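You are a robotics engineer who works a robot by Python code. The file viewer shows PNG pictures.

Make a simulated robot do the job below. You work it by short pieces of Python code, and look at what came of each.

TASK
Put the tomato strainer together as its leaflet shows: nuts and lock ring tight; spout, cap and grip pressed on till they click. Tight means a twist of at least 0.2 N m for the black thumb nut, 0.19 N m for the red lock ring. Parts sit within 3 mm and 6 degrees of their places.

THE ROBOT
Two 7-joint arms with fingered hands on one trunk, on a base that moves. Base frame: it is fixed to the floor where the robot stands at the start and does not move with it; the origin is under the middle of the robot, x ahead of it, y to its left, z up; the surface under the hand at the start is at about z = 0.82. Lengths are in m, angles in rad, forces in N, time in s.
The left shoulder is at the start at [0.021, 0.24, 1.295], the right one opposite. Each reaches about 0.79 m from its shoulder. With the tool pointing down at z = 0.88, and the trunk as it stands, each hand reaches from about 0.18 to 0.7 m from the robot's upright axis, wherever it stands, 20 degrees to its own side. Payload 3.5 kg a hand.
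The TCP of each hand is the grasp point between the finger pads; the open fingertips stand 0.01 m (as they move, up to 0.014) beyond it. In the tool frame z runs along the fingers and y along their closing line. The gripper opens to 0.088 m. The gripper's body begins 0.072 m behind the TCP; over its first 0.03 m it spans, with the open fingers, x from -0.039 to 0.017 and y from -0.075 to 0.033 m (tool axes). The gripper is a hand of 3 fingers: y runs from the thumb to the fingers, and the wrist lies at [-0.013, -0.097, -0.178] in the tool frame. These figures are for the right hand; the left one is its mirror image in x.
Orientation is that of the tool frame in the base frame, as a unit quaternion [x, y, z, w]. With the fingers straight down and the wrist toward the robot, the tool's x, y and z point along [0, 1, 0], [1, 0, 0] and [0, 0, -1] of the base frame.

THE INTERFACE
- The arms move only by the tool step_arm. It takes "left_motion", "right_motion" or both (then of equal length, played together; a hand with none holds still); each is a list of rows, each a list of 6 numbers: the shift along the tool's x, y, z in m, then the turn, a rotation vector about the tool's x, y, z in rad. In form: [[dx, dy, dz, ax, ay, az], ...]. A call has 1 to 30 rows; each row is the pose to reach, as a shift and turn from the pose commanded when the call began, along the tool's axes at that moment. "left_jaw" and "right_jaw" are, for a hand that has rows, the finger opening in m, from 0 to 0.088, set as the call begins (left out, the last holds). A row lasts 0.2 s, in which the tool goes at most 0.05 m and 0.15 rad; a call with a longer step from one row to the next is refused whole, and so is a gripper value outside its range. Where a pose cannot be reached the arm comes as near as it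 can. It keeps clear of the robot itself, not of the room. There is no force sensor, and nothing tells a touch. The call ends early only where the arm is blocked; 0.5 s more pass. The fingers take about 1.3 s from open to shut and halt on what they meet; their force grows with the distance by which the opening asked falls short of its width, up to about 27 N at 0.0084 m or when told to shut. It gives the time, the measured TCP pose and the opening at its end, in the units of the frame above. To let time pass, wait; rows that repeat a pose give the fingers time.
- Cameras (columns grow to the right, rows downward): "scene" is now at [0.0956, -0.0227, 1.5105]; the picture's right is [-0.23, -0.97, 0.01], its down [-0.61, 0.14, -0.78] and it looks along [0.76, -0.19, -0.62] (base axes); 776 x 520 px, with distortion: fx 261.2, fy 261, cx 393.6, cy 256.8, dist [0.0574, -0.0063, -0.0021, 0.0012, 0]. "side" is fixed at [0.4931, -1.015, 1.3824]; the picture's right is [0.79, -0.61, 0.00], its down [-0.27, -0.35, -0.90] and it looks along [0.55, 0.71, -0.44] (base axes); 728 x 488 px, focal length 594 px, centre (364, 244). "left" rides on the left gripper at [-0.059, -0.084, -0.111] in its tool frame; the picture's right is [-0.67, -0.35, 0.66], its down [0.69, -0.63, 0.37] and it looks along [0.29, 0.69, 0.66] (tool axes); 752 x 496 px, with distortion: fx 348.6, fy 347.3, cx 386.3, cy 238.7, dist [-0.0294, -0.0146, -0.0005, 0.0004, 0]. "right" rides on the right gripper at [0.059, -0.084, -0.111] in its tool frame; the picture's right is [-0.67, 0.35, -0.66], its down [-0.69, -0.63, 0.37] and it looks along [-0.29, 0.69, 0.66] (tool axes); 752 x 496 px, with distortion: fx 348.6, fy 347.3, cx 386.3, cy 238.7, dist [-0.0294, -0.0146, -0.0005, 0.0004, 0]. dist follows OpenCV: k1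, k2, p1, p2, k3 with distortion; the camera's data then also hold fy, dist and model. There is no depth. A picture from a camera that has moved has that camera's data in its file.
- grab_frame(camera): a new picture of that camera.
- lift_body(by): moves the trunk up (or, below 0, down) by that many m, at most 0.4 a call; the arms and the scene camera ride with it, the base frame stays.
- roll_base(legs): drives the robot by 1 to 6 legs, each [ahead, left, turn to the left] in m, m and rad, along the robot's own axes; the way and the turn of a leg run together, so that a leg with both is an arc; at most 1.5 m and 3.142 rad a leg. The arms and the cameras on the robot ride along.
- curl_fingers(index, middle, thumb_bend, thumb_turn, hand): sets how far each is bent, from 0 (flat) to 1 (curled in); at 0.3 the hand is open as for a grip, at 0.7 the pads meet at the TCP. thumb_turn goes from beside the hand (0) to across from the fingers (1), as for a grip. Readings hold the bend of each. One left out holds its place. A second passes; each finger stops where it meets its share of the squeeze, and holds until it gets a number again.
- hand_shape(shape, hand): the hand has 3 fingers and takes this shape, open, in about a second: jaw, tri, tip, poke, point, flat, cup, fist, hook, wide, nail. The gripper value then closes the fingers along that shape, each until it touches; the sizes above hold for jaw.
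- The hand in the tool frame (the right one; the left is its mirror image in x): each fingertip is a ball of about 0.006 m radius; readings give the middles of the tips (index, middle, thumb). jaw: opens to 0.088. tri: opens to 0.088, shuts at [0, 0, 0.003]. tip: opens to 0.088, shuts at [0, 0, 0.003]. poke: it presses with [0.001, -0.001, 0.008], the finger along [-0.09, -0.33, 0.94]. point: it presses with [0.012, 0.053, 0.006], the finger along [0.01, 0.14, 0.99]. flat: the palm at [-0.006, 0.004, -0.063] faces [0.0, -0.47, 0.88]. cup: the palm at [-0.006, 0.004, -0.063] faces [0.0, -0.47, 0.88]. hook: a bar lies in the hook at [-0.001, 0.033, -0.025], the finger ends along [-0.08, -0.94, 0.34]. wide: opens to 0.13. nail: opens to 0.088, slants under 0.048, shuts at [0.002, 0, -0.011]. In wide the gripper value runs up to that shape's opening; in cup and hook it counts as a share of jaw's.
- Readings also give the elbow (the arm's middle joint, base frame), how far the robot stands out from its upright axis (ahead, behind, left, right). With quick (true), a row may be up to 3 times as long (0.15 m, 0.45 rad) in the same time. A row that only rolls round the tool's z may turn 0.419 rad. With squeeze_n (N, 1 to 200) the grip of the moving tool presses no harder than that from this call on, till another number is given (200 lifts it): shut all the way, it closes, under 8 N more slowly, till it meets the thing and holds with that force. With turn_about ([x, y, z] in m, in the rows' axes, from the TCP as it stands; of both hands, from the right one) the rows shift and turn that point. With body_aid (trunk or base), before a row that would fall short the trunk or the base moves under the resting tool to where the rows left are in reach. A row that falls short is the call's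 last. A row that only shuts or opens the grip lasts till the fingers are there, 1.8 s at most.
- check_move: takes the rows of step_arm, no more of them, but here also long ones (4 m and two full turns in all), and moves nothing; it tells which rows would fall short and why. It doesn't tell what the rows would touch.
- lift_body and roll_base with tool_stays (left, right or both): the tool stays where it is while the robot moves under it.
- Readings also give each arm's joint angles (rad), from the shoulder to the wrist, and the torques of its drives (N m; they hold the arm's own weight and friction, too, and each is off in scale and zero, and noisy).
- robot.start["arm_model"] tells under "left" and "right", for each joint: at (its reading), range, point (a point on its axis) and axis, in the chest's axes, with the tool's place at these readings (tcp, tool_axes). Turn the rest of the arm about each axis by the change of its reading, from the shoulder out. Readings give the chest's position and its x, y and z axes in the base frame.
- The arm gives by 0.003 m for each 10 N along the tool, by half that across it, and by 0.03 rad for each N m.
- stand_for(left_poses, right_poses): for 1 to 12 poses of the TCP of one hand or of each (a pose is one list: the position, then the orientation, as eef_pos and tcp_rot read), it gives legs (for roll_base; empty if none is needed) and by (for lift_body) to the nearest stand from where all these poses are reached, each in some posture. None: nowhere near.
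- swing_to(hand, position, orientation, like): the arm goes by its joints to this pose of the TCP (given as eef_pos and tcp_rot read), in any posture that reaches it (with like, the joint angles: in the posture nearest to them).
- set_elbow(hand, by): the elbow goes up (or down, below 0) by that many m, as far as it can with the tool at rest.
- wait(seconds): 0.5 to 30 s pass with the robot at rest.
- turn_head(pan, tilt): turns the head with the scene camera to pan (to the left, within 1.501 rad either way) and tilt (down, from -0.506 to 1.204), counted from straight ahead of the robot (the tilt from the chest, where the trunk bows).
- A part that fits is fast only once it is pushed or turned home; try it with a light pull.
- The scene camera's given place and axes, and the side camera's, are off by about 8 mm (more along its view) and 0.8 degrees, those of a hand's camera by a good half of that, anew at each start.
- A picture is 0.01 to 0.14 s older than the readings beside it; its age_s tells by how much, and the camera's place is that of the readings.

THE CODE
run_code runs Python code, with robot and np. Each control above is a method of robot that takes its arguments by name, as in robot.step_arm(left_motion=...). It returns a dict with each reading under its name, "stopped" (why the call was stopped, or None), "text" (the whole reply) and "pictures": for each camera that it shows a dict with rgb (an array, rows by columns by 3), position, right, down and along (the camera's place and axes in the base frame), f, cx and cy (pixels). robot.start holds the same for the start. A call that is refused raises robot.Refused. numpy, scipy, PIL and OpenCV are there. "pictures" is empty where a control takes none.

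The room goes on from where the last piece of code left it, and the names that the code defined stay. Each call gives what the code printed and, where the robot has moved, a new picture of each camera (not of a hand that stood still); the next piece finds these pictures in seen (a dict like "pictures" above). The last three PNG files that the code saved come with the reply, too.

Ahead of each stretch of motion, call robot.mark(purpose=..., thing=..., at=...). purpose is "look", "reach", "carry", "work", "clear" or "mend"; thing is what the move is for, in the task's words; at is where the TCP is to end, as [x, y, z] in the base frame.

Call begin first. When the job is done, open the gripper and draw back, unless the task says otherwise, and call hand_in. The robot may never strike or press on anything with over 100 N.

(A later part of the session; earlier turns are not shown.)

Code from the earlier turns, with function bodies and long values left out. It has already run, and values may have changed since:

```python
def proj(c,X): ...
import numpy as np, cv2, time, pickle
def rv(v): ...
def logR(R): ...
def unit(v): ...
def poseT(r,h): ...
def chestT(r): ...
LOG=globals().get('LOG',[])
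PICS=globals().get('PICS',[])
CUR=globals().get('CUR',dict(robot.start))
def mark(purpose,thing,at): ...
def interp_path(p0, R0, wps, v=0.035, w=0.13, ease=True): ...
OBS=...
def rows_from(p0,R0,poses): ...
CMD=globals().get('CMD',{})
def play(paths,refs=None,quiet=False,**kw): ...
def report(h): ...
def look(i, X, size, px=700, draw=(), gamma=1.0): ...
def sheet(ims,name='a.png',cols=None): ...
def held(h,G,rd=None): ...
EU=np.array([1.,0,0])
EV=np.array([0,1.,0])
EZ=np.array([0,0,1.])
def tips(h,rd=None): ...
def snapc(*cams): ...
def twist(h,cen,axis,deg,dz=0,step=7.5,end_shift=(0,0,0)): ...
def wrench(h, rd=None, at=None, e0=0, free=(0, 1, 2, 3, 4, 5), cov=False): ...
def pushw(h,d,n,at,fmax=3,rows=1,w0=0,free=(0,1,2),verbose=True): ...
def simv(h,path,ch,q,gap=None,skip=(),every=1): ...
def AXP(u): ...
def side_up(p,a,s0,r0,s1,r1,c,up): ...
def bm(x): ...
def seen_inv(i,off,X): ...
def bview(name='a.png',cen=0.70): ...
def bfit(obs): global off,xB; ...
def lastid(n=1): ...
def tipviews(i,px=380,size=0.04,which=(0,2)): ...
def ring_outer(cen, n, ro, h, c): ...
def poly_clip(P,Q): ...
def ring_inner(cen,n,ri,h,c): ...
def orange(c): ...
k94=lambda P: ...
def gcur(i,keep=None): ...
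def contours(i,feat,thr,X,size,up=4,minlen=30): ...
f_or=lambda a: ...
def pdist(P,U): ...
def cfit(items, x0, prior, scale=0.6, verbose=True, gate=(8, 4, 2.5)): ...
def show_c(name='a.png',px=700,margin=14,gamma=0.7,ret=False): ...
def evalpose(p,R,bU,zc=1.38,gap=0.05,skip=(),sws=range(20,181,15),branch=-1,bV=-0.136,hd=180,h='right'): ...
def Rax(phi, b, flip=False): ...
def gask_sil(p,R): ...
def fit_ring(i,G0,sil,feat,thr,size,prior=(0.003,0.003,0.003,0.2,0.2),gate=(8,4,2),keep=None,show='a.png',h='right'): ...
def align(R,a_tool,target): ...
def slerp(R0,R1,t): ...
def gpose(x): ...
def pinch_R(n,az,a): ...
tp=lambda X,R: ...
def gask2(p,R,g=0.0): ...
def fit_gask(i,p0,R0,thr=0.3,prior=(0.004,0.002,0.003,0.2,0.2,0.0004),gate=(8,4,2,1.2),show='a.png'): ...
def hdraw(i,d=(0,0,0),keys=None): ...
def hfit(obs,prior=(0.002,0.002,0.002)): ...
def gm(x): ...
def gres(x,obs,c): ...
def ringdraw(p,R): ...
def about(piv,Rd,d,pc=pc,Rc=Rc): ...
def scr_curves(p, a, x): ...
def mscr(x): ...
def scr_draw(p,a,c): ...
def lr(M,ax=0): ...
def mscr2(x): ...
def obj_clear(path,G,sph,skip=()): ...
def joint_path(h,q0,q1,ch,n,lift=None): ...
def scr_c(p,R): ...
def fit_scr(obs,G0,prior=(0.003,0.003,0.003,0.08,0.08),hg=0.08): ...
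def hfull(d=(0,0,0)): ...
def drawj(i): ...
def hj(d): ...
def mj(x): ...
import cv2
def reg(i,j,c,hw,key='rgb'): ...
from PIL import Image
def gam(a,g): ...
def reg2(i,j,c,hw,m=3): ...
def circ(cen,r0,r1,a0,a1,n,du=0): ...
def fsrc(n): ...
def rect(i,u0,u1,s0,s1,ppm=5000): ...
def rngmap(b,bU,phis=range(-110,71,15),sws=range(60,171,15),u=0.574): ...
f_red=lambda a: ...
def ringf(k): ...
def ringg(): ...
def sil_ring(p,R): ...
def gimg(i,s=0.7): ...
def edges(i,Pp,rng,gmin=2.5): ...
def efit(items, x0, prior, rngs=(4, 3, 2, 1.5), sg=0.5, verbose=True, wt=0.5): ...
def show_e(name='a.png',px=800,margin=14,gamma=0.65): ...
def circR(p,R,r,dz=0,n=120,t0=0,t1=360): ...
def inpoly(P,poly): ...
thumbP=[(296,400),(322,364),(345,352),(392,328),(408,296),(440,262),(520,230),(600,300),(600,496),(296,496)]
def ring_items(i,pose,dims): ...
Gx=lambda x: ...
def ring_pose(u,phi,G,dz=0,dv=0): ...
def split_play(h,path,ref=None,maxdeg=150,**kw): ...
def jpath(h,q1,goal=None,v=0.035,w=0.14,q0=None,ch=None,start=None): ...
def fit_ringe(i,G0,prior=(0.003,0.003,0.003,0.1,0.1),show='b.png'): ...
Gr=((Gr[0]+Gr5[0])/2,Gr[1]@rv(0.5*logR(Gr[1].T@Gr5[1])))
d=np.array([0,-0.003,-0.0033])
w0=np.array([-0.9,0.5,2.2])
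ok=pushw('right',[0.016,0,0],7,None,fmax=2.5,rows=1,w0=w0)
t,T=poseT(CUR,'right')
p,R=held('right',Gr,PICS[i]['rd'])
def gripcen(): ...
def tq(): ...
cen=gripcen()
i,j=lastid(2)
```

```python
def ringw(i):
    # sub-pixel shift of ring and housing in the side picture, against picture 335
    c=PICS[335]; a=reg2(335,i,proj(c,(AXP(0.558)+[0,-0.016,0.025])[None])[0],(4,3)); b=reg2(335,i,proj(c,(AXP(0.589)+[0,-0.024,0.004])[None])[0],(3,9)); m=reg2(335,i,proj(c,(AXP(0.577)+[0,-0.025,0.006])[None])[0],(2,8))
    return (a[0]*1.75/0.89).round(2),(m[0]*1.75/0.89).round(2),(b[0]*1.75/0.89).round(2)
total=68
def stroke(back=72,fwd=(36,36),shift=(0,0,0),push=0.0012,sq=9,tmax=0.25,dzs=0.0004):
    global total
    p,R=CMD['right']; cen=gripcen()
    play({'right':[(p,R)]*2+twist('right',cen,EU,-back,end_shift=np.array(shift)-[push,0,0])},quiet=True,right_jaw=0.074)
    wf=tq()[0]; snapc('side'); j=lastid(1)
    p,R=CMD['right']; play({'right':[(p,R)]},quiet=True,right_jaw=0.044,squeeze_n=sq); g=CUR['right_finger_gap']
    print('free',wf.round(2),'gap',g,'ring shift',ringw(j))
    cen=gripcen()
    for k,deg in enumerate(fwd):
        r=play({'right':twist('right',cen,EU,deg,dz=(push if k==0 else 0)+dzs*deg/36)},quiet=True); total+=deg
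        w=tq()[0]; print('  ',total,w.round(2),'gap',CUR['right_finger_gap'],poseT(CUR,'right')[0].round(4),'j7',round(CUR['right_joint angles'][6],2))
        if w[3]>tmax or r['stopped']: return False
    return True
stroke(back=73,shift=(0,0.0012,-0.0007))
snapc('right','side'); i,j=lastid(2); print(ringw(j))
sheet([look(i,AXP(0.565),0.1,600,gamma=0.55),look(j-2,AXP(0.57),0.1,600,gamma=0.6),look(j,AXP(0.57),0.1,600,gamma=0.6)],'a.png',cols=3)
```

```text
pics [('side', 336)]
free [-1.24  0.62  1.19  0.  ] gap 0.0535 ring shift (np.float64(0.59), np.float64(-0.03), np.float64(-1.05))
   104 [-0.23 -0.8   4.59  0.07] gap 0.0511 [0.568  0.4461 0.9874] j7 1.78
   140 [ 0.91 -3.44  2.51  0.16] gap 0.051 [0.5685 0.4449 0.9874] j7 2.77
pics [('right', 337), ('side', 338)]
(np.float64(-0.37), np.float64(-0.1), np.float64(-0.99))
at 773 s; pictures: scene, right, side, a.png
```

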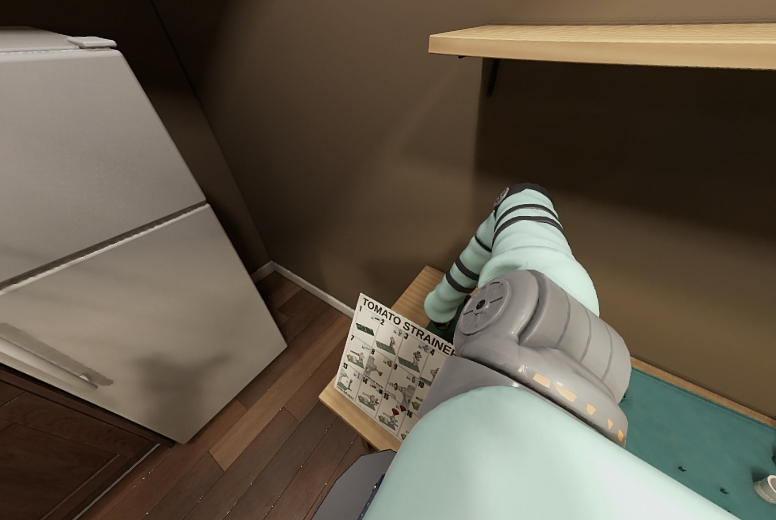

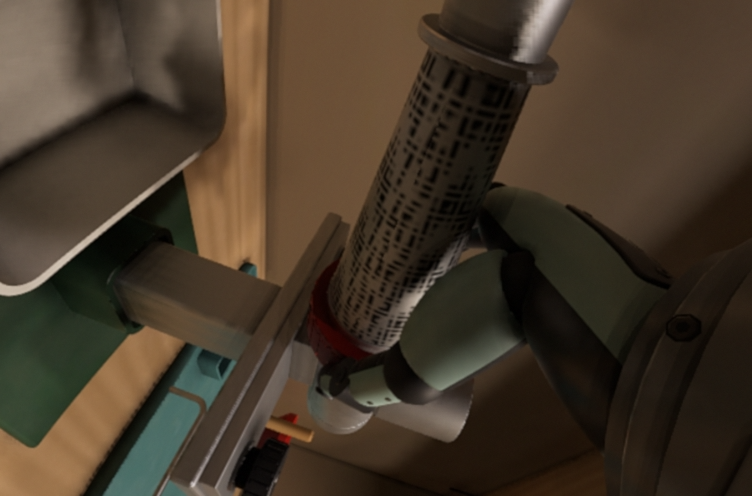

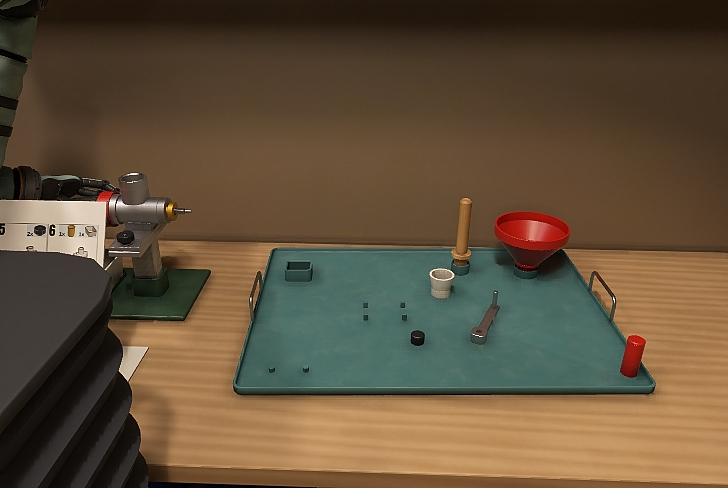

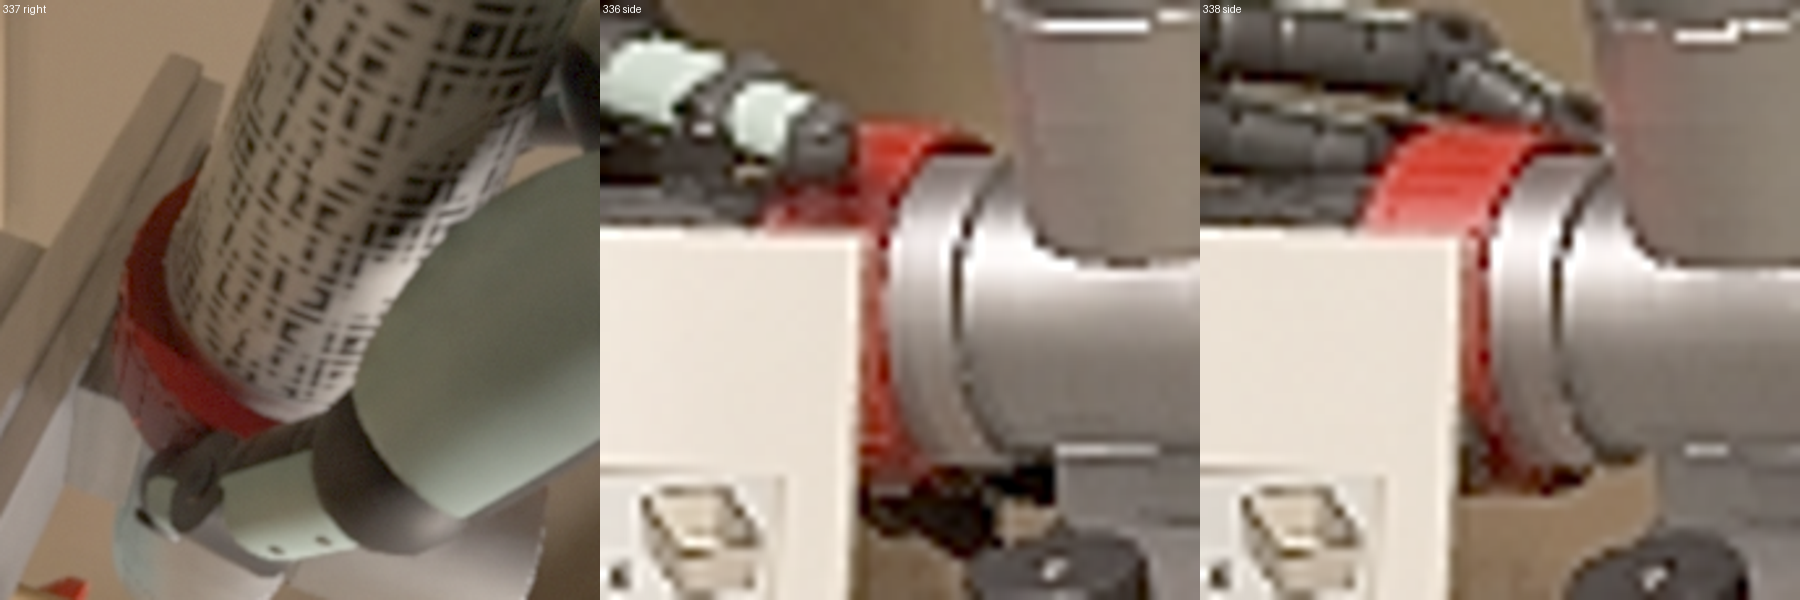

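```python
def gripcen(): p,R=CMD['right']; return p+R@np.array([-0.001,0,0.0025])+[0,0.0009,0.0009]
js=[]
for k in range(3):
    ok=stroke(back=72,push=0.0015)
    snapc('side'); js.append(lastid(1)); print(ringw(js[-1]))
    if not ok: break
sheet([look(j,AXP(0.575),0.08,600,gamma=0.6) for j in [335,338]+js],'a.png',cols=3)
```

```text
pics [('side', 339)]
free [-0.81  0.2   1.27  0.1 ] gap 0.0523 ring shift (np.float64(-0.74), np.float64(-0.02), np.float64(-0.98))
   176 [0.33 1.52 2.96 0.01] gap 0.0516 [0.569  0.4452 0.9892] j7 1.79
   212 [ 0.95 -1.18  4.29  0.04] gap 0.0516 [0.5697 0.4452 0.989 ] j7 2.76
pics [('side', 340)]
(np.float64(1.05), np.float64(0.65), np.float64(0.66))
pics [('side', 341)]
free [-0.74  0.23  1.29  0.15] gap 0.0525 ring shift (np.float64(-0.58), np.float64(0.1), np.float64(-1.09))
   248 [0.45 0.69 3.1  0.13] gap 0.0518 [0.5698 0.4463 0.9901] j7 1.78
   284 [ 0.42  1.    2.87 -0.  ] gap 0.0514 [0.5703 0.4475 0.9903] j7 2.75
pics [('side', 342)]
(np.float64(0.51), np.float64(0.5), np.float64(-0.36))
pics [('side', 343)]
free [-1.14  0.21  1.95  0.15] gap 0.0522 ring shift (np.float64(-0.57), np.float64(0.18), np.float64(-1.08))
   320 [-0.83 -0.91 -0.41  0.04] gap 0.0538 [0.5697 0.4473 0.9912] j7 1.77
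   356 [-0.39  0.6   1.16  0.11] gap 0.0534 [0.5689 0.4465 0.9917] j7 2.75
pics [('side', 344)]
(np.float64(0.51), np.float64(0.45), np.float64(-1.0))
at 799 s; pictures: scene, right, side, a.png
```

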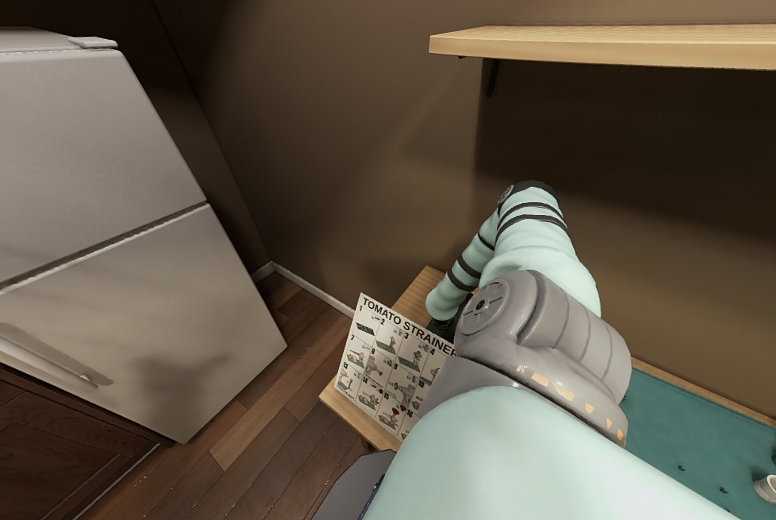

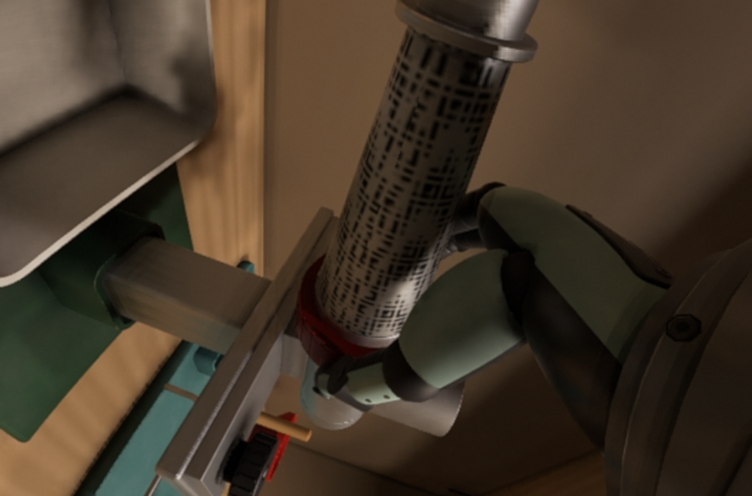

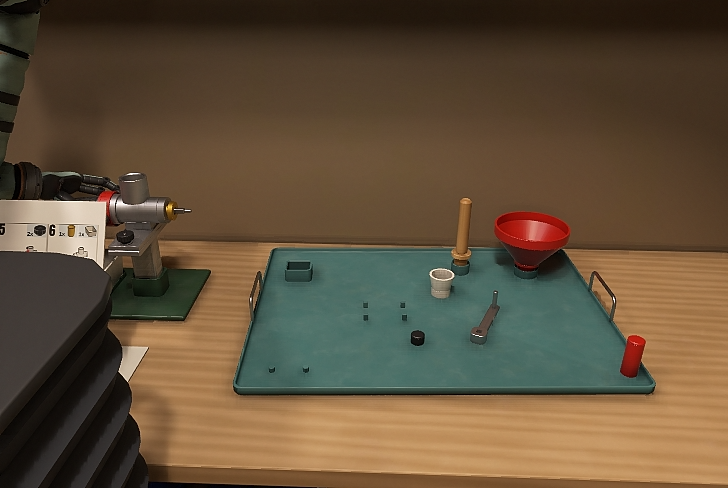

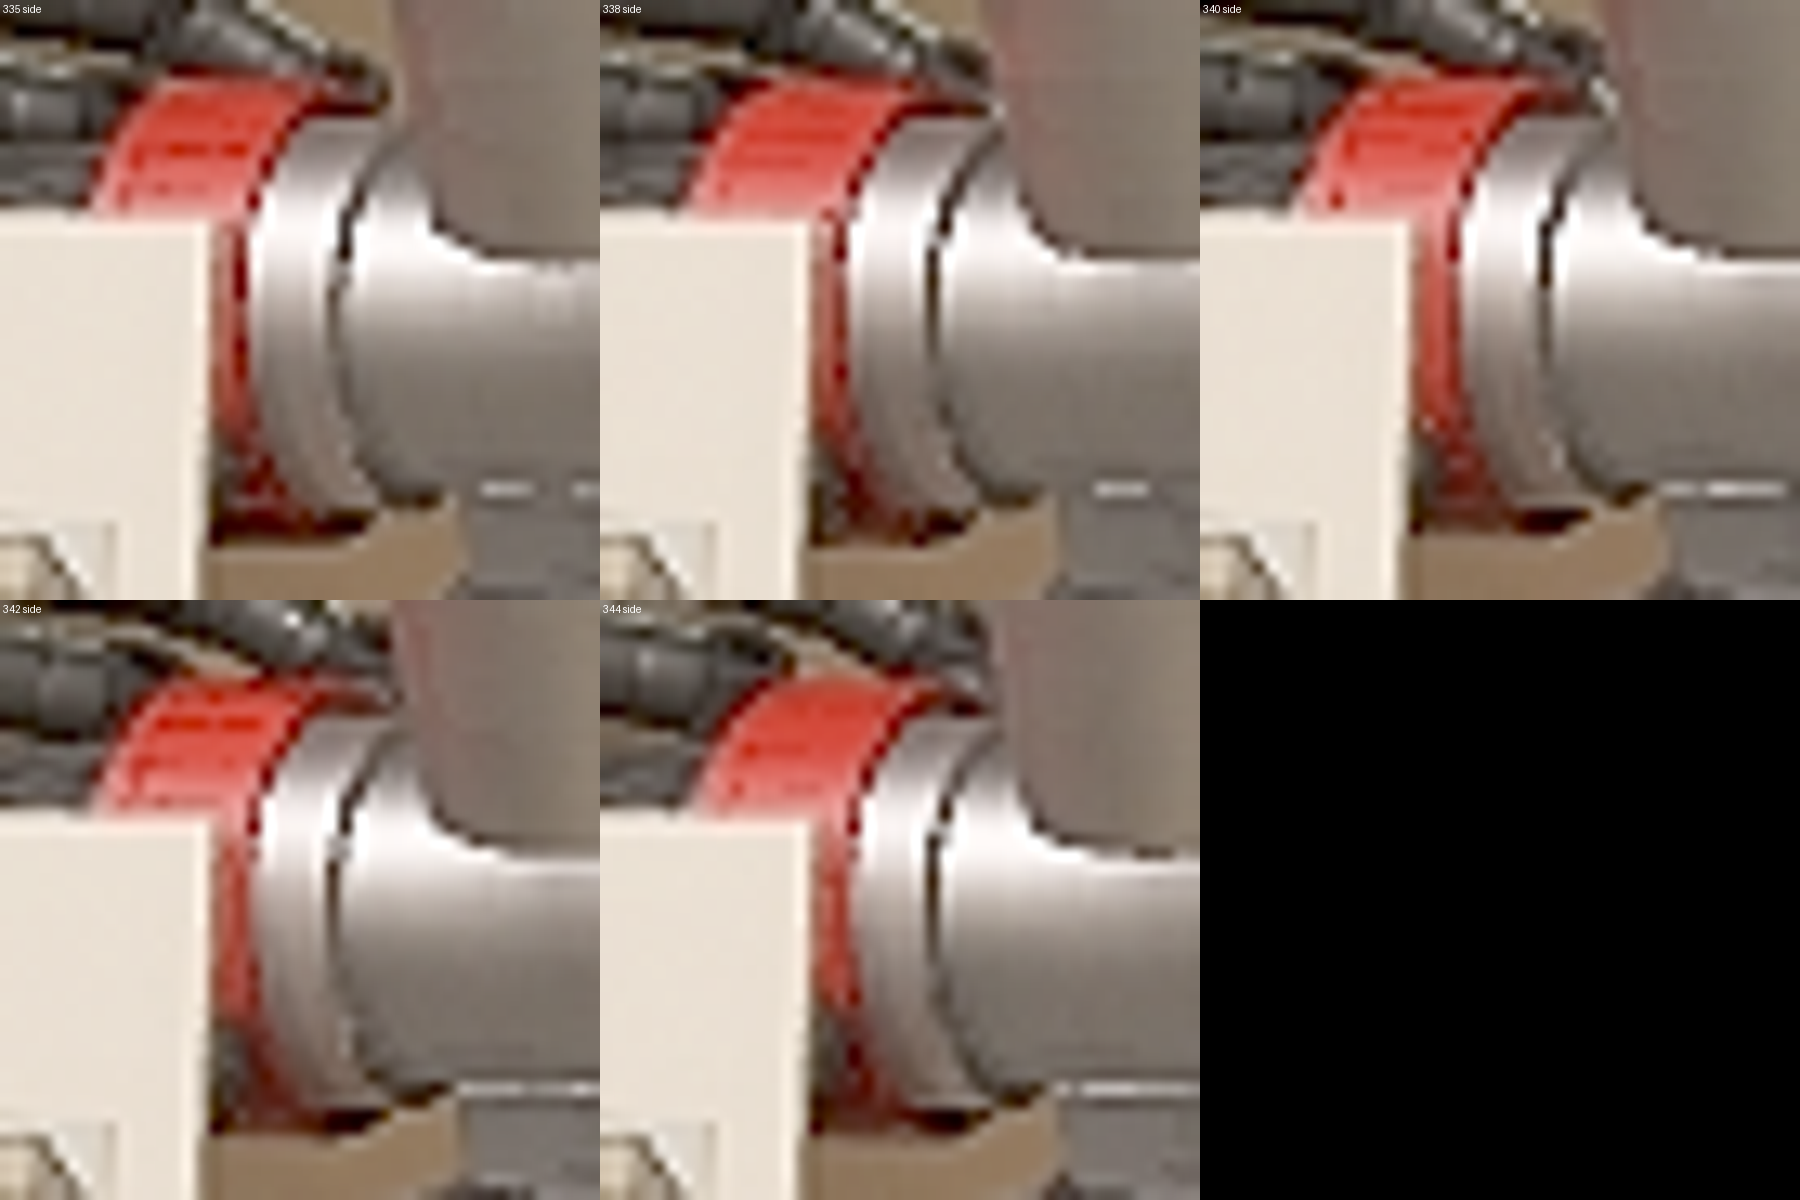

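```python
prev=None; cum=0; out=[]
for k,(nm,kw,r) in enumerate(LOG):
    if 'right_eef_pos' not in r: continue
    try: p,R=poseT(r,'right')
    except Exception: continue
    for name,X in(('N',np.array([0.6161,0.3835])),('F',np.array([0.616,0.507]))):
        if np.linalg.norm(p[:2]-X)<0.012 and p[2]<1.0 and prev is not None:
            d=-np.degrees(logR(R@prev[1].T)[2]); g=r['right_finger_gap']
            if abs(d)>8: out.append((k,name,round(d),round(g,3),round(p[2],4)))
    prev=(p,R)
cumd={'N':0,'F':0}; s=''
for k,name,d,g,z in out:
    if g<0.028 and d>0: cumd[name]+=d; s+='%d %s %d g%.3f z%.4f cum %d | '%(k,name,d,g,z,cumd[name])
print(s)
```

```text
133 F 72 g0.021 z0.9731 cum 72 | 135 F 84 g0.021 z0.9758 cum 156 | 137 F 86 g0.015 z0.9756 cum 242 | 139 F 87 g0.016 z0.9741 cum 329 | 141 F 87 g0.015 z0.9734 cum 416 | 144 F 29 g0.017 z0.9729 cum 445 | 145 F 59 g0.017 z0.9731 cum 504 | 147 F 87 g0.018 z0.9726 cum 591 | 149 F 87 g0.016 z0.9724 cum 678 | 151 F 87 g0.015 z0.9725 cum 765 | 153 F 87 g0.018 z0.9719 cum 852 | 155 F 87 g0.018 z0.9723 cum 939 | 157 F 87 g0.018 z0.9711 cum 1026 | 165 F 87 g0.017 z0.9703 cum 1113 | 167 F 87 g0.017 z0.9712 cum 1200 | 169 F 87 g0.018 z0.9722 cum 1287 | 171 F 87 g0.017 z0.9718 cum 1374 | 173 F 87 g0.017 z0.9709 cum 1461 | 176 F 30 g0.017 z0.9707 cum 1491 | 177 F 14 g0.016 z0.9702 cum 1505 | 178 F 20 g0.013 z0.9713 cum 1525 | 179 F 21 g0.002 z0.9726 cum 1546 | 182 F 16 g0.015 z0.9710 cum 1562 | 183 F 16 g0.015 z0.9705 cum 1578 | 184 F 12 g0.011 z0.9708 cum 1590 | 205 N 45 g0.016 z0.9765 cum 45 | 207 N 44 g0.017 z0.9763 cum 89 | 215 N 22 g0.020 z0.9709 cum 111 | 216 N 17 g0.018 z0.9726 cum 128 | 217 N 18 g0.018 z0.9723 cum 146 | 219 N 20 g0.017 z0.9717 cum 166 | 220 N 14 g0.017 z0.9714 cum 180 | 221 N 12 g0.016 z0.9717 cum 192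 | 225 N 28 g0.017 z0.9743 cum 220 | 226 N 12 g0.017 z0.9743 cum 232 | 230 F 26 g0.016 z0.9705 cum 1616 | 231 F 9 g0.017 z0.9705 cum 1625 | 232 F 8 g0.017 z0.9722 cum 1633 |
at 799 s; pictures: none, as the robot has not moved
```

```python
snapc('right'); i=lastid(1)
ims=[]
for k in (334,337,i):
    a=PICS[k]['rgb'][250:385,290:425]; ims.append(gam(cv2.resize(a,(600,600),interpolation=cv2.INTER_CUBIC),0.5))
Image.fromarray(np.hstack(ims)).save('a.png')
for k in range(205,216):
    nm,kw,r=LOG[k]; print(k,nm,{a:(b if not a.endswith('motion') else (len(b),np.round(b[-1],3).tolist())) for a,b in kw.items()},poseT(r,'right')[0].round(4) if 'right_eef_pos' in r else '',r.get('right_finger_gap'))
```

```text
pics [('right', 345)]
205 step_arm {'right_motion': (7, [-0.003, 0.002, 0.001, 0.076, -0.028, 0.781])} [0.6141 0.379  0.9765] 0.0163
206 step_arm {'right_motion': (10, [-0.003, -0.003, -0.001, -0.084, -0.004, -1.062]), 'right_jaw': 0.033} [0.6189 0.3825 0.9745] 0.0323
207 step_arm {'right_motion': (9, [-0.001, 0.001, -0.001, 0.094, 0.0, 0.762]), 'right_jaw': 0.0, 'squeeze_n': 10} [0.6167 0.3821 0.9763] 0.0172
208 step_arm {'right_motion': (4, [-0.002, 0.027, 0.0, 0.0, 0.0, 0.0]), 'right_jaw': 0.07} [0.5891 0.3839 0.9763] 0.0701
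209 step_arm {'right_motion': (12, [0.001, 0.001, 0.001, 0.0, 0.0, 0.0])} [0.5893 0.3825 0.9747] 0.0713
210 step_arm {'right_motion': (20, [0.0, 0.004, 0.002, 0.0, 0.0, 0.0])} [0.5867 0.3832 0.9719] 0.0705
211 step_arm {'right_motion': (30, [0.0, 0.001, 0.001, 0.0, 0.0, 0.0])} [0.5829 0.3809 0.9707] 0.0712
212 step_arm {'right_motion': (25, [-0.0, -0.003, 0.0, 0.0, 0.0, 0.0])} [0.5877 0.3823 0.9711] 0.0712
213 step_arm {'right_motion': (2, [0.002, -0.03, 0.0, -0.004, -0.0, -0.035])} [0.6166 0.3834 0.9702] 0.0715
214 step_arm {'right_motion': (6, [-0.0, -0.001, 0.0, -0.089, -0.0, -0.728]), 'right_jaw': 0.033} [0.6176 0.3826 0.9707] 0.0331
215 step_arm {'right_motion': (6, [-0.001, 0.0, -0.001, 0.047, 0.0, 0.381]), 'right_jaw': 0.0, 'squeeze_n': 16} [0.6172 0.3826 0.9709] 0.0196
at 799 s; pictures: a.png
```

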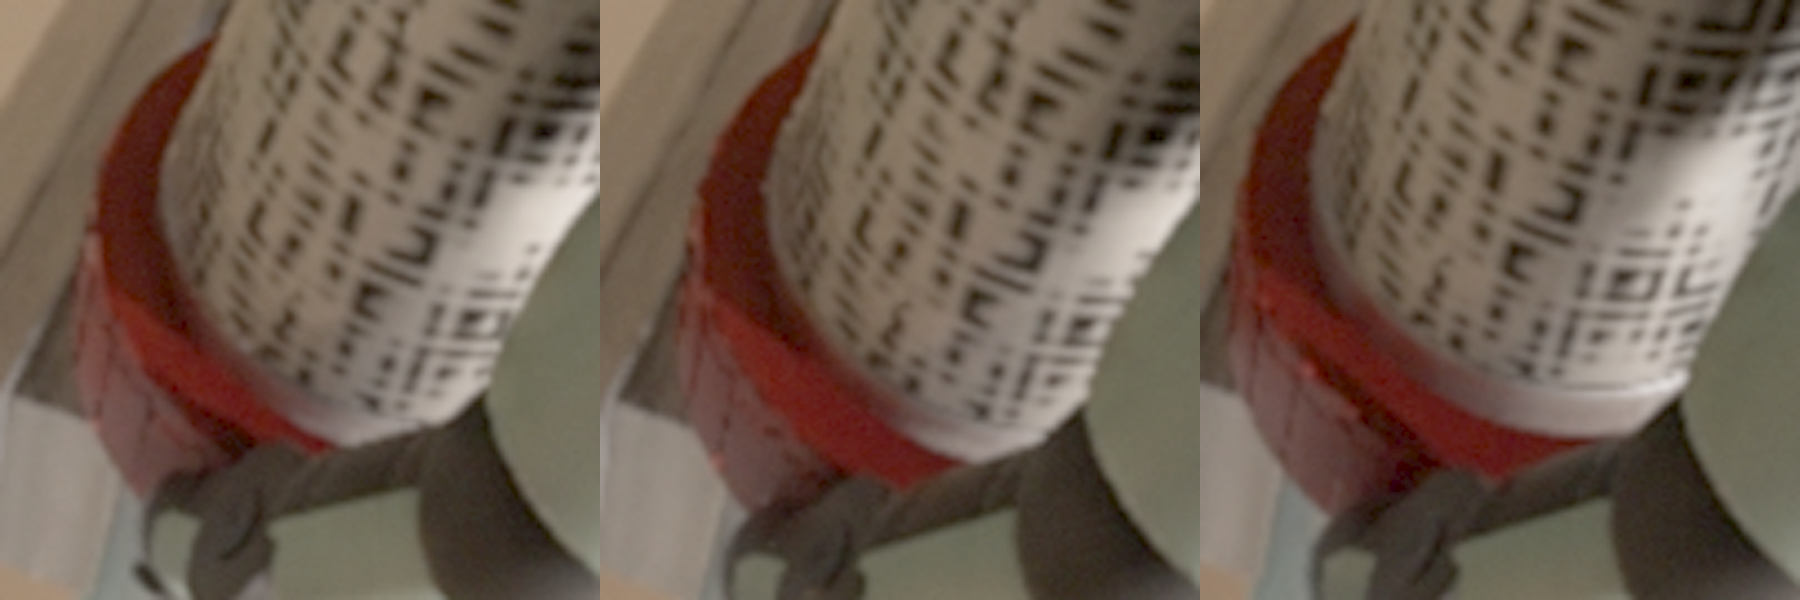

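```python
def unwrap(i,r=0.0234,us=(0.54,0.575),th=(150,250),ppm=16000,off=np.zeros(3)):
    u=np.arange(us[0],us[1],1/ppm); t=np.radians(np.linspace(th[0],th[1],500)); UU,TT=np.meshgrid(u,t)
    X=np.c_[UU.ravel(),0.445+r*np.cos(TT.ravel()),0.9905+r*np.sin(TT.ravel())]+off
    q=proj(PICS[i],X).astype(np.float32).reshape(*UU.shape,2)
    return cv2.remap(PICS[i]['rgb'],q[...,0],q[...,1],cv2.INTER_CUBIC)
ims=[]; offs={}
for i in (334,337,345):
    # place the model by the lip's inner edge
    it=[(i,lambda x:circR(AXP(0.56)+x,np.c_[EV,EZ,EU],0.0237,0,100,110,250),lambda Pp,X:~inpoly(Pp,thumbP)),(i,lambda x:circR(AXP(0.56)+x,np.c_[EV,EZ,EU],0.0296,0,100,130,290),lambda Pp,X:~inpoly(Pp,thumbP)&(Pp[:,0]<325))]
    x=efit(it,np.zeros(3),[0.0003,0.004,0.004],rngs=(8,5,3,2)); offs[i]=x
    a=gam(unwrap(i,off=x),0.6).copy()
    for k in range(0,36,5): cv2.line(a,(k*16,0),(k*16,12),(0,255,255),1)
    ims.append(a)
Image.fromarray(np.vstack(ims)).save('a.png'); show_e('b.png',600)
```

```text
efit [-0.     -0.0007  0.0007] sd [0.3  0.24 0.11] n 69 med 0.40
efit [-0.      0.0017  0.0001] sd [0.3  0.24 0.15] n 67 med 0.29
efit [0.0001 0.0006 0.001 ] sd [0.29 0.21 0.11] n 95 med 0.37
at 799 s; pictures: a.png, b.png
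```

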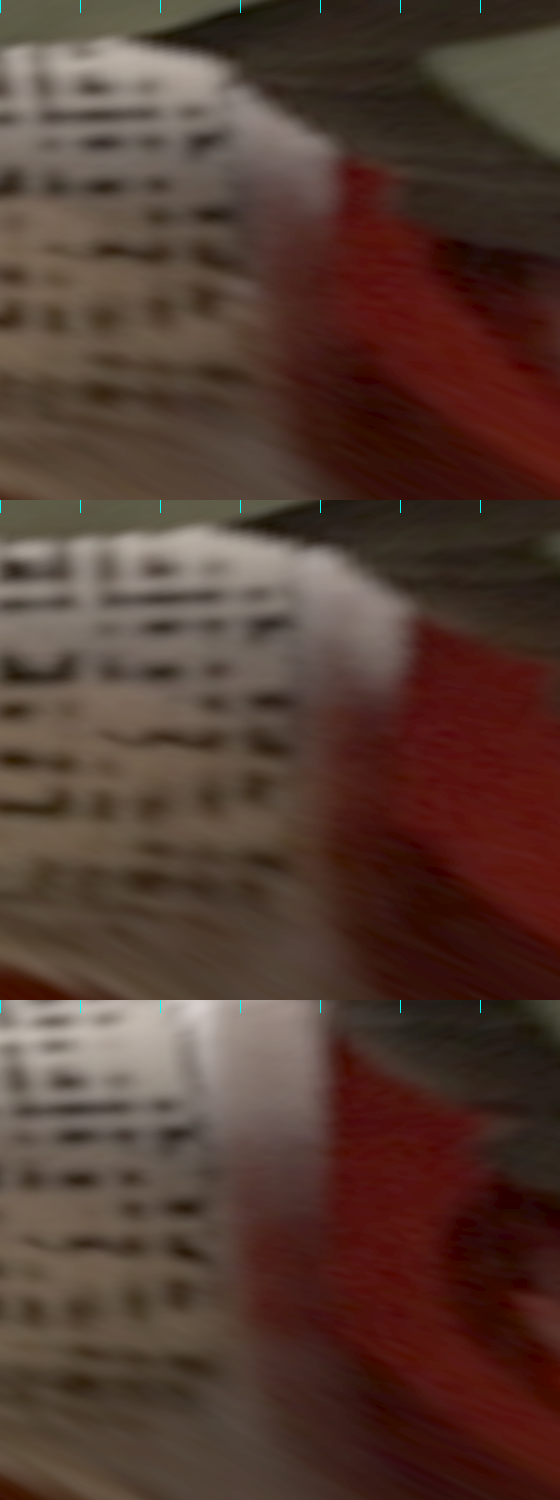

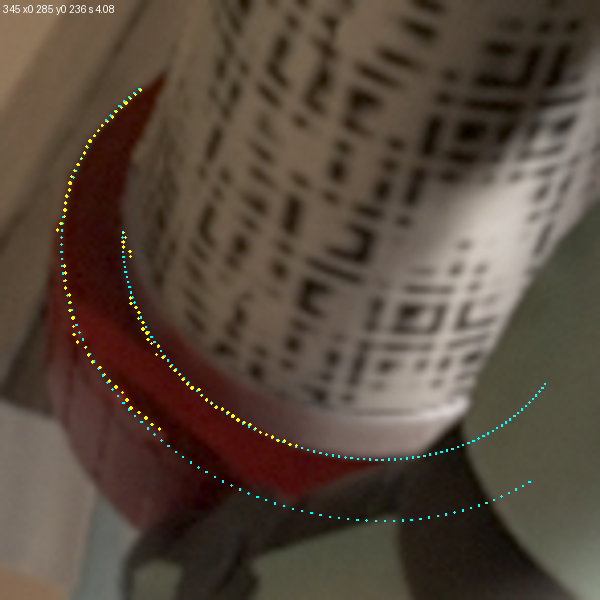

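```python
p,R=CMD['right']; cenF=p+R@np.array([-0.001,0,0.0025])+np.array([0,-0.0015,-0.001]); print(cenF,p)
phin=np.degrees(np.arctan2(R[2,1],R[1,1])); print('phi now',phin)
Rro=rv(EU*np.radians(-20-phin))@R
ey=unit(Rro[:,1]-EU*(Rro[:,1]@EU)); eh=np.cross(EU,ey)   # eh: toward the hand's side
print(ey,eh)
TI=np.array([0.0051,0.0493,0.002]); TT=np.array([0.0003,-0.0502,0.0005])
def tipat(tip,ang,rho,u):
    a=np.radians(ang); X=cenF+rho*(np.cos(a)*ey+np.sin(a)*eh); t=X-Rro@tip; t[0]=u; return (t,Rro)
def cycle(u,rho=0.0345,du=0.0007):
    P_=[tipat(TI,a,rho,u) for a in np.linspace(-10,80,6)]
    a_=tipat(TI,88,rho+0.009,u); b_=tipat(TT,92,rho+0.009,u+du)
    P_+=[a_]+[(a_[0]+(b_[0]-a_[0])*t,Rro) for t in (0.3,0.7,1)]
    P_+=[tipat(TT,a,rho,u+du) for a in np.linspace(100,185,6)]
    e_=tipat(TI,-10,rho,u+du); P_+=[((P_[-1][0]+e_[0])/2,Rro)]
    return P_
uT=p[0]-0.001
C1=cycle(uT); print(len(C1))
OBS['ring']=('c',AXP(0.56),AXP(0.58),0.0305)
ret=twist('right',cenF,EU,-20-phin,end_shift=(-0.001,-0.0015,-0.001))
simv('right',ret+C1,chestT(CUR),np.array(CUR['right_joint angles']),gap=0.088,skip=('ring','scrA','gasket','hCollar'),every=2)
print(robot.check_move(right_motion=rows_from(p,R,ret+C1))['text'][:60])
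```

```text
[0.5762 0.4435 0.9878] [0.5735 0.4449 0.9892]
phi now 6.982777266429379
[ 0.      0.9397 -0.342 ] [-0.      0.342   0.9397]
17
0 [0.573 0.445 0.989] e 0.000 [ 0.51  1.49 -1.69  1.81  1.67 -2.03  2.67] m j7 0.33 sw 147 scrC/finger 6 scrD/finger 9
2 [0.573 0.444 0.988] e 0.000 [ 0.47  1.57 -1.62  1.82  1.63 -1.8   2.31] m j7 0.70 sw 147 scrC/finger 5 scrD/finger 8
4 [0.573 0.444 0.987] e 0.000 [ 0.45  1.61 -1.58  1.79  1.65 -1.64  2.03] m j4 0.73 sw 147 scrC/finger 4 scrD/finger 7
6 [0.573 0.433 1.003] e 0.000 [ 0.46  1.65 -1.58  1.87  1.67 -1.68  2.08] m j4 0.65 sw 147 hTube/finger 5 scrB/finger 5
8 [0.573 0.431 1.024] e 0.000 [ 0.48  1.72 -1.57  1.93  1.7  -1.72  2.09] m j4 0.58 sw 147 hTube/finger 3 scrB/finger 7
10 [0.573 0.416 1.04 ] e 0.000 [ 0.51  1.76 -1.56  2.02  1.73 -1.77  2.14] m j4 0.49 sw 144 hTube/finger 2 scrB/finger 7
12 [0.573 0.442 1.039] e 0.000 [ 0.49  1.77 -1.56  1.94  1.71 -1.71  2.04] m j4 0.57 sw 147 hTube/finger 20 scrB/finger 24
14 [0.573 0.504 1.012] e 0.000 [ 0.45  1.69 -1.57  1.65  1.66 -1.55  1.79] m j4 0.86 sw 150 hTube/thumb 10 hNeck/thumb 14
16 [0.573 0.487 1.005] e 0.000 [ 0.45  1.67 -1.57  1.7   1.65 -1.58  1.86] m j4 0.82 sw 150 hTube/thumb 2 scrB/thumb 8
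18 [0.573 0.468 0.997] e 0.000 [ 0.45  1.65 -1.58  1.74  1.65 -1.6   1.94] m j4 0.77 sw 150 hTube/thumb 3 scrB/thumb 6
20 [0.573 0.458 0.98 ] e 0.000 [ 0.44  1.59 -1.59  1.72  1.64 -1.6   1.98] m j4 0.79 sw 150 scrB/thumb -1 hTube/thumb 0
21 [0.573 0.443 0.986] e 0.000 [ 0.45  1.61 -1.59  1.79  1.65 -1.64  2.04] m j4 0.73 sw 147 scrC/finger 3 scrD/finger 6
every row is in reach
right fingertips at the last pose, as
at 799 s; pictures: scene, side
```

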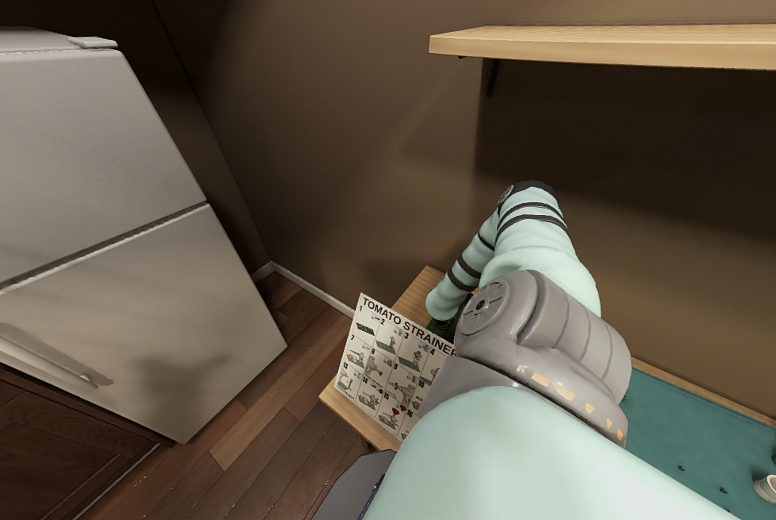

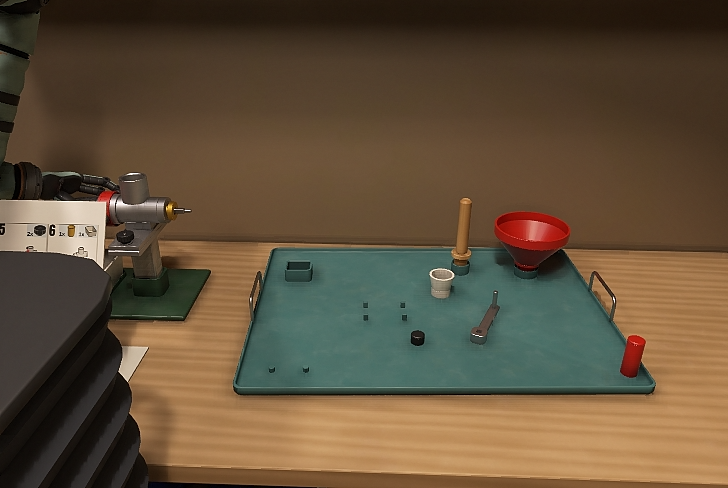

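```python
Rro=rv(ey*np.radians(8))@Rro; print('lean',np.degrees(np.arcsin(Rro[0,2])))
def cycle(u,rho=0.0345,du=0.0006):
    P_=[tipat(TI,a,rho,u) for a in np.linspace(-5,80,6)]
    a_=tipat(TI,88,rho+0.009,u); b_=tipat(TT,92,rho+0.009,u+du)
    P_+=[a_]+[(a_[0]+(b_[0]-a_[0])*t,Rro) for t in (0.3,0.7,1)]
    P_+=[tipat(TT,a,rho,u+du) for a in np.linspace(100,175,6)]
    e_=tipat(TI,-5,rho,u+du); P_+=[((P_[-1][0]+e_[0])/2,Rro)]
    return P_
C1=cycle(uT); mid=C1[-1]
path0=[(p,R)]*2+interp_path(p,R,[(np.r_[uT,mid[0][1:]],Rro)],w=0.12)
simv('right',path0+C1,chestT(CUR),np.array(CUR['right_joint angles']),gap=0.088,skip=('ring','scrA','gasket','hCollar','hTube'),every=2)
if abs(np.degrees(np.arcsin(Rro[0,2]))-51)<4:
    play({'right':path0},quiet=True,right_jaw=0.088); wb=tq()[0]; print('free',wb.round(2)); snapc('right','side')
    for seg in (C1[:2],C1[2:5],C1[5:12],C1[12:15],C1[15:]):
        play({'right':seg},quiet=True); f=(tq()[0]-wb)[:3]; print('F y,h',round(f@ey,1),round(f@eh,1),'U',round(f[0],1),CUR['right_finger_gap'],poseT(CUR,'right')[0].round(4)); snapc('side')
    snapc('right')
    L=lastid(8); sheet([look(j,AXP(0.572),0.11,450,gamma=0.6) for j in L],'a.png',cols=4)
```

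```text
lean 51.33939996915062
0 [0.574 0.445 0.989] e 0.000 [ 0.52  1.46 -1.71  1.81  1.7  -2.09  2.76] m j7 0.24 sw 147 scrC/finger 6 scrD/finger 9
2 [0.573 0.445 0.989] e 0.000 [ 0.51  1.49 -1.69  1.82  1.67 -2.03  2.69] m j7 0.31 sw 147 scrC/finger 7 scrD/finger 11
4 [0.573 0.445 0.99 ] e 0.000 [ 0.47  1.59 -1.62  1.86  1.58 -1.78  2.41] m j7 0.60 sw 147 scrC/finger 12 scrB/finger 14
6 [0.573 0.445 0.99 ] e 0.000 [ 0.43  1.68 -1.58  1.86  1.57 -1.53  2.11] m j4 0.66 sw 150 scrC/finger 15 scrB/finger 15
8 [0.573 0.43  0.995] e 0.000 [ 0.43  1.71 -1.57  1.91  1.58 -1.51  2.1 ] m j4 0.60 sw 150 scrB/finger 4 scrC/finger 6
10 [0.573 0.433 1.015] e 0.000 [ 0.45  1.77 -1.56  1.96  1.6  -1.53  2.08] m j4 0.56 sw 147 scrB/finger 7 scrC/finger 20
12 [0.573 0.424 1.033] e 0.000 [ 0.46  1.82 -1.55  2.03  1.63 -1.56  2.1 ] m j4 0.48 sw 147 scrB/finger 8 hNeck/finger 19
14 [0.573 0.415 1.05 ] e 0.000 [ 0.48  1.87 -1.54  2.1   1.65 -1.6   2.13] m j4 0.42 sw 147 hNeck/finger 14 scrB/finger 16
16 [0.573 0.478 1.024] e 0.000 [ 0.44  1.8  -1.56  1.83  1.62 -1.44  1.89] m j4 0.68 sw 150 hNeck/thumb 15 scrB/thumb 27
18 [0.573 0.497 1.005] e 0.000 [ 0.42  1.74 -1.57  1.71  1.61 -1.39  1.82] m j4 0.80 sw 153 scrB/thumb 11 hNeck/thumb 12
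20 [0.573 0.479 1.004] e 0.000 [ 0.43  1.74 -1.57  1.77  1.6  -1.42  1.9 ] m j4 0.74 sw 150 scrB/thumb 9 hNeck/thumb 14
22 [0.573 0.464 0.993] e 0.000 [ 0.43  1.71 -1.58  1.8   1.58 -1.43  1.96] m j4 0.72 sw 150 scrB/thumb 6 postP/finger 18
24 [0.573 0.445 0.99 ] e 0.000 [ 0.43  1.7  -1.58  1.85  1.57 -1.47  2.04] m j4 0.66 sw 150 scrB/finger 15 scrC/finger 15
free [-0.45 -0.07  1.18  0.09]
pics [('right', 346), ('side', 347)]
F y,h -1.5 1.1 U 0.0 0.0862 [0.5693 0.4368 1.0074]
pics [('side', 348)]
F y,h -0.4 0.4 U -0.3 0.088 [0.5704 0.4289 1.0361]
pics [('side', 349)]
F y,h -0.0 -0.5 U -0.4 0.088 [0.571  0.4913 1.008 ]
pics [('side', 350)]
F y,h 0.2 0.1 U -0.5 0.0816 [0.571  0.4666 0.9953]
pics [('side', 351)]
F y,h -1.6 1.5 U -0.8 0.0816 [0.5699 0.4481 0.9917]
pics [('side', 352)]
pics [('right', 353)]
at 811 s; pictures: scene, right, side, a.png
```

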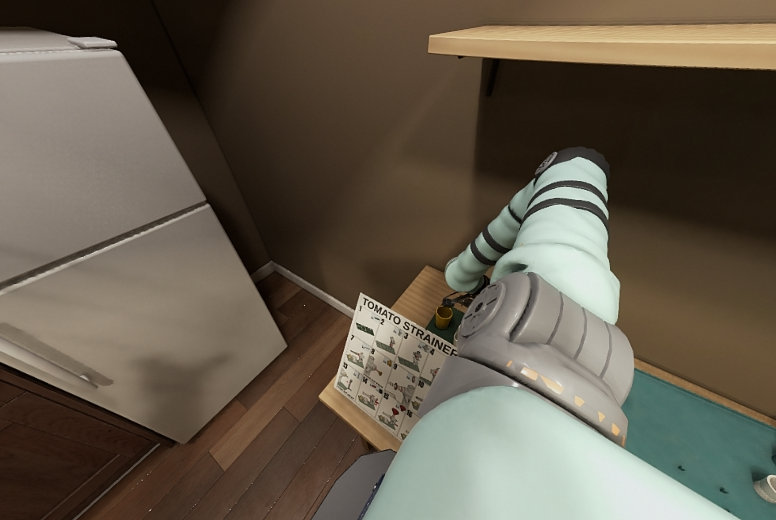

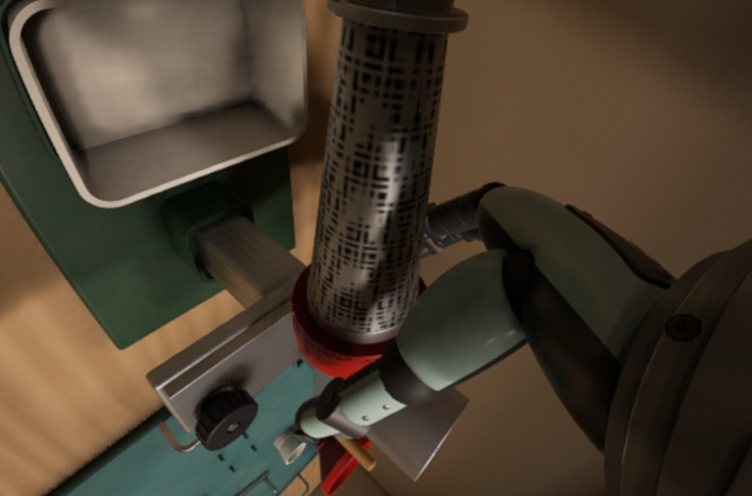

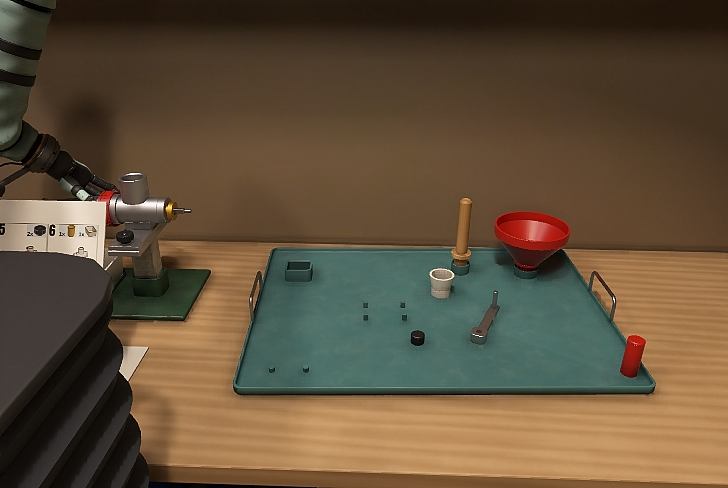

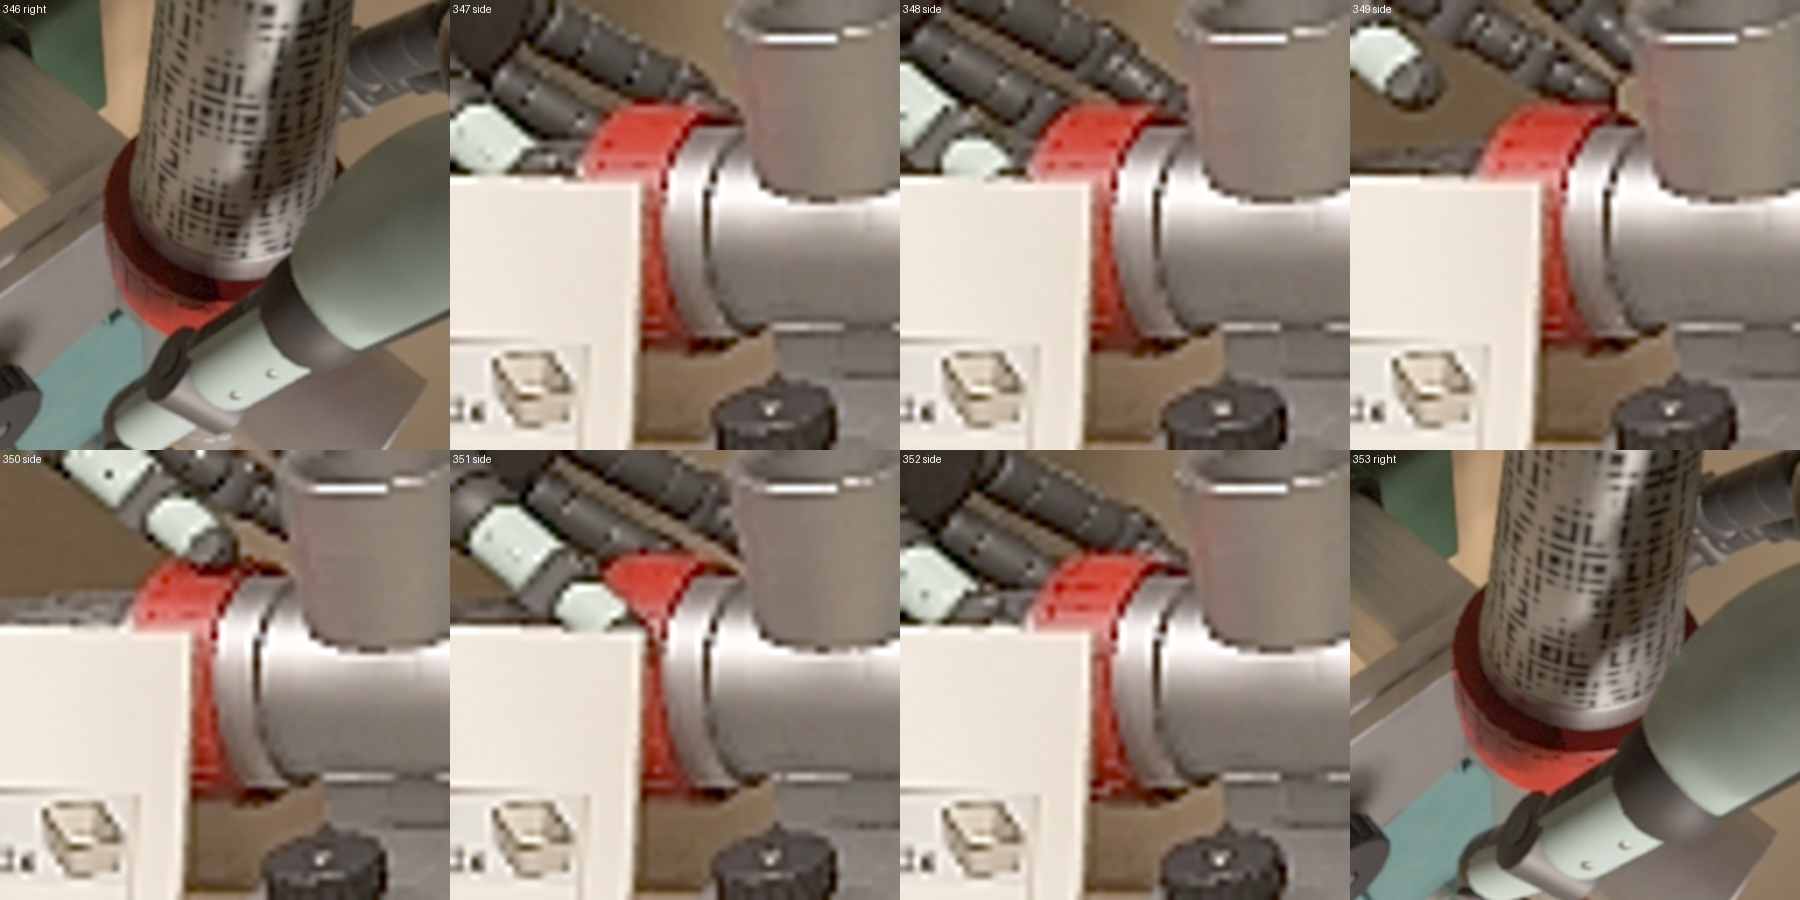

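```python
for j in range(347,353):
    rd=PICS[j]['rd']; t_=np.array(tips('right',rd)); t,T=poseT(rd,'right'); d=t_-AXP(0.57)
    print(j,'r',(np.hypot(d[:,1],d[:,2])*1e3).round(1),'ang',np.degrees(np.arctan2(d@eh,d@ey)).round(0),'U',t_[:,0].round(4),'thumb tool',((t_[2]-t)@T).round(4),rd['right_bend'],ringw(j))
ims=[]
for k in (346,353):
    a=PICS[k]['rgb'][255:390,280:440]; ims.append(gam(cv2.resize(a,None,fx=5.5,fy=5.5,interpolation=cv2.INTER_CUBIC),0.55))
Image.fromarray(np.hstack(ims)).save('a.png')
```

```text
347 r [51.4 53.3 47.2] ang [ -2.  10. 177.] U [0.5676 0.5766 0.5729] thumb tool [ 0.     -0.0499  0.0012] [0.3, 0.3, 0.32, 0.97] (np.float64(0.26), np.float64(0.41), np.float64(-0.99))
348 r [37.6 40.9 64.5] ang [ 13.  27. 169.] U [0.5664 0.5757 0.5718] thumb tool [-0.     -0.0499  0.0012] [0.29, 0.3, 0.32, 0.97] (np.float64(3.04), np.float64(0.42), np.float64(-1.02))
349 r [38.  47.2 88.3] ang [ 59.  66. 156.] U [0.5675 0.5768 0.5729] thumb tool [ 0.     -0.0499  0.0012] [0.3, 0.3, 0.3, 0.97] (np.float64(0.43), np.float64(0.42), np.float64(-0.99))
350 r [91.8 95.2 34.4] ang [ 17.  23. 112.] U [0.5683 0.5775 0.5739] thumb tool [-0.0008 -0.0504  0.0014] [0.3, 0.3, 0.3, 0.98] (np.float64(0.15), np.float64(0.43), np.float64(-0.98))
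351 r [69.2 70.7 33.2] ang [  6.  14. 160.] U [0.5683 0.5776 0.5732] thumb tool [-0.0003 -0.0499  0.0009] [0.3, 0.3, 0.36, 0.98] (np.float64(-8.6), np.float64(0.55), np.float64(-0.98))
352 r [52.7 52.8 46.8] ang [ -3.   8. 178.] U [0.5672 0.5764 0.5717] thumb tool [ 0.0001 -0.0493  0.0007] [0.3, 0.3, 0.36, 0.97] (np.float64(0.37), np.float64(0.41), np.float64(-1.06))
at 811 s; pictures: a.png
```

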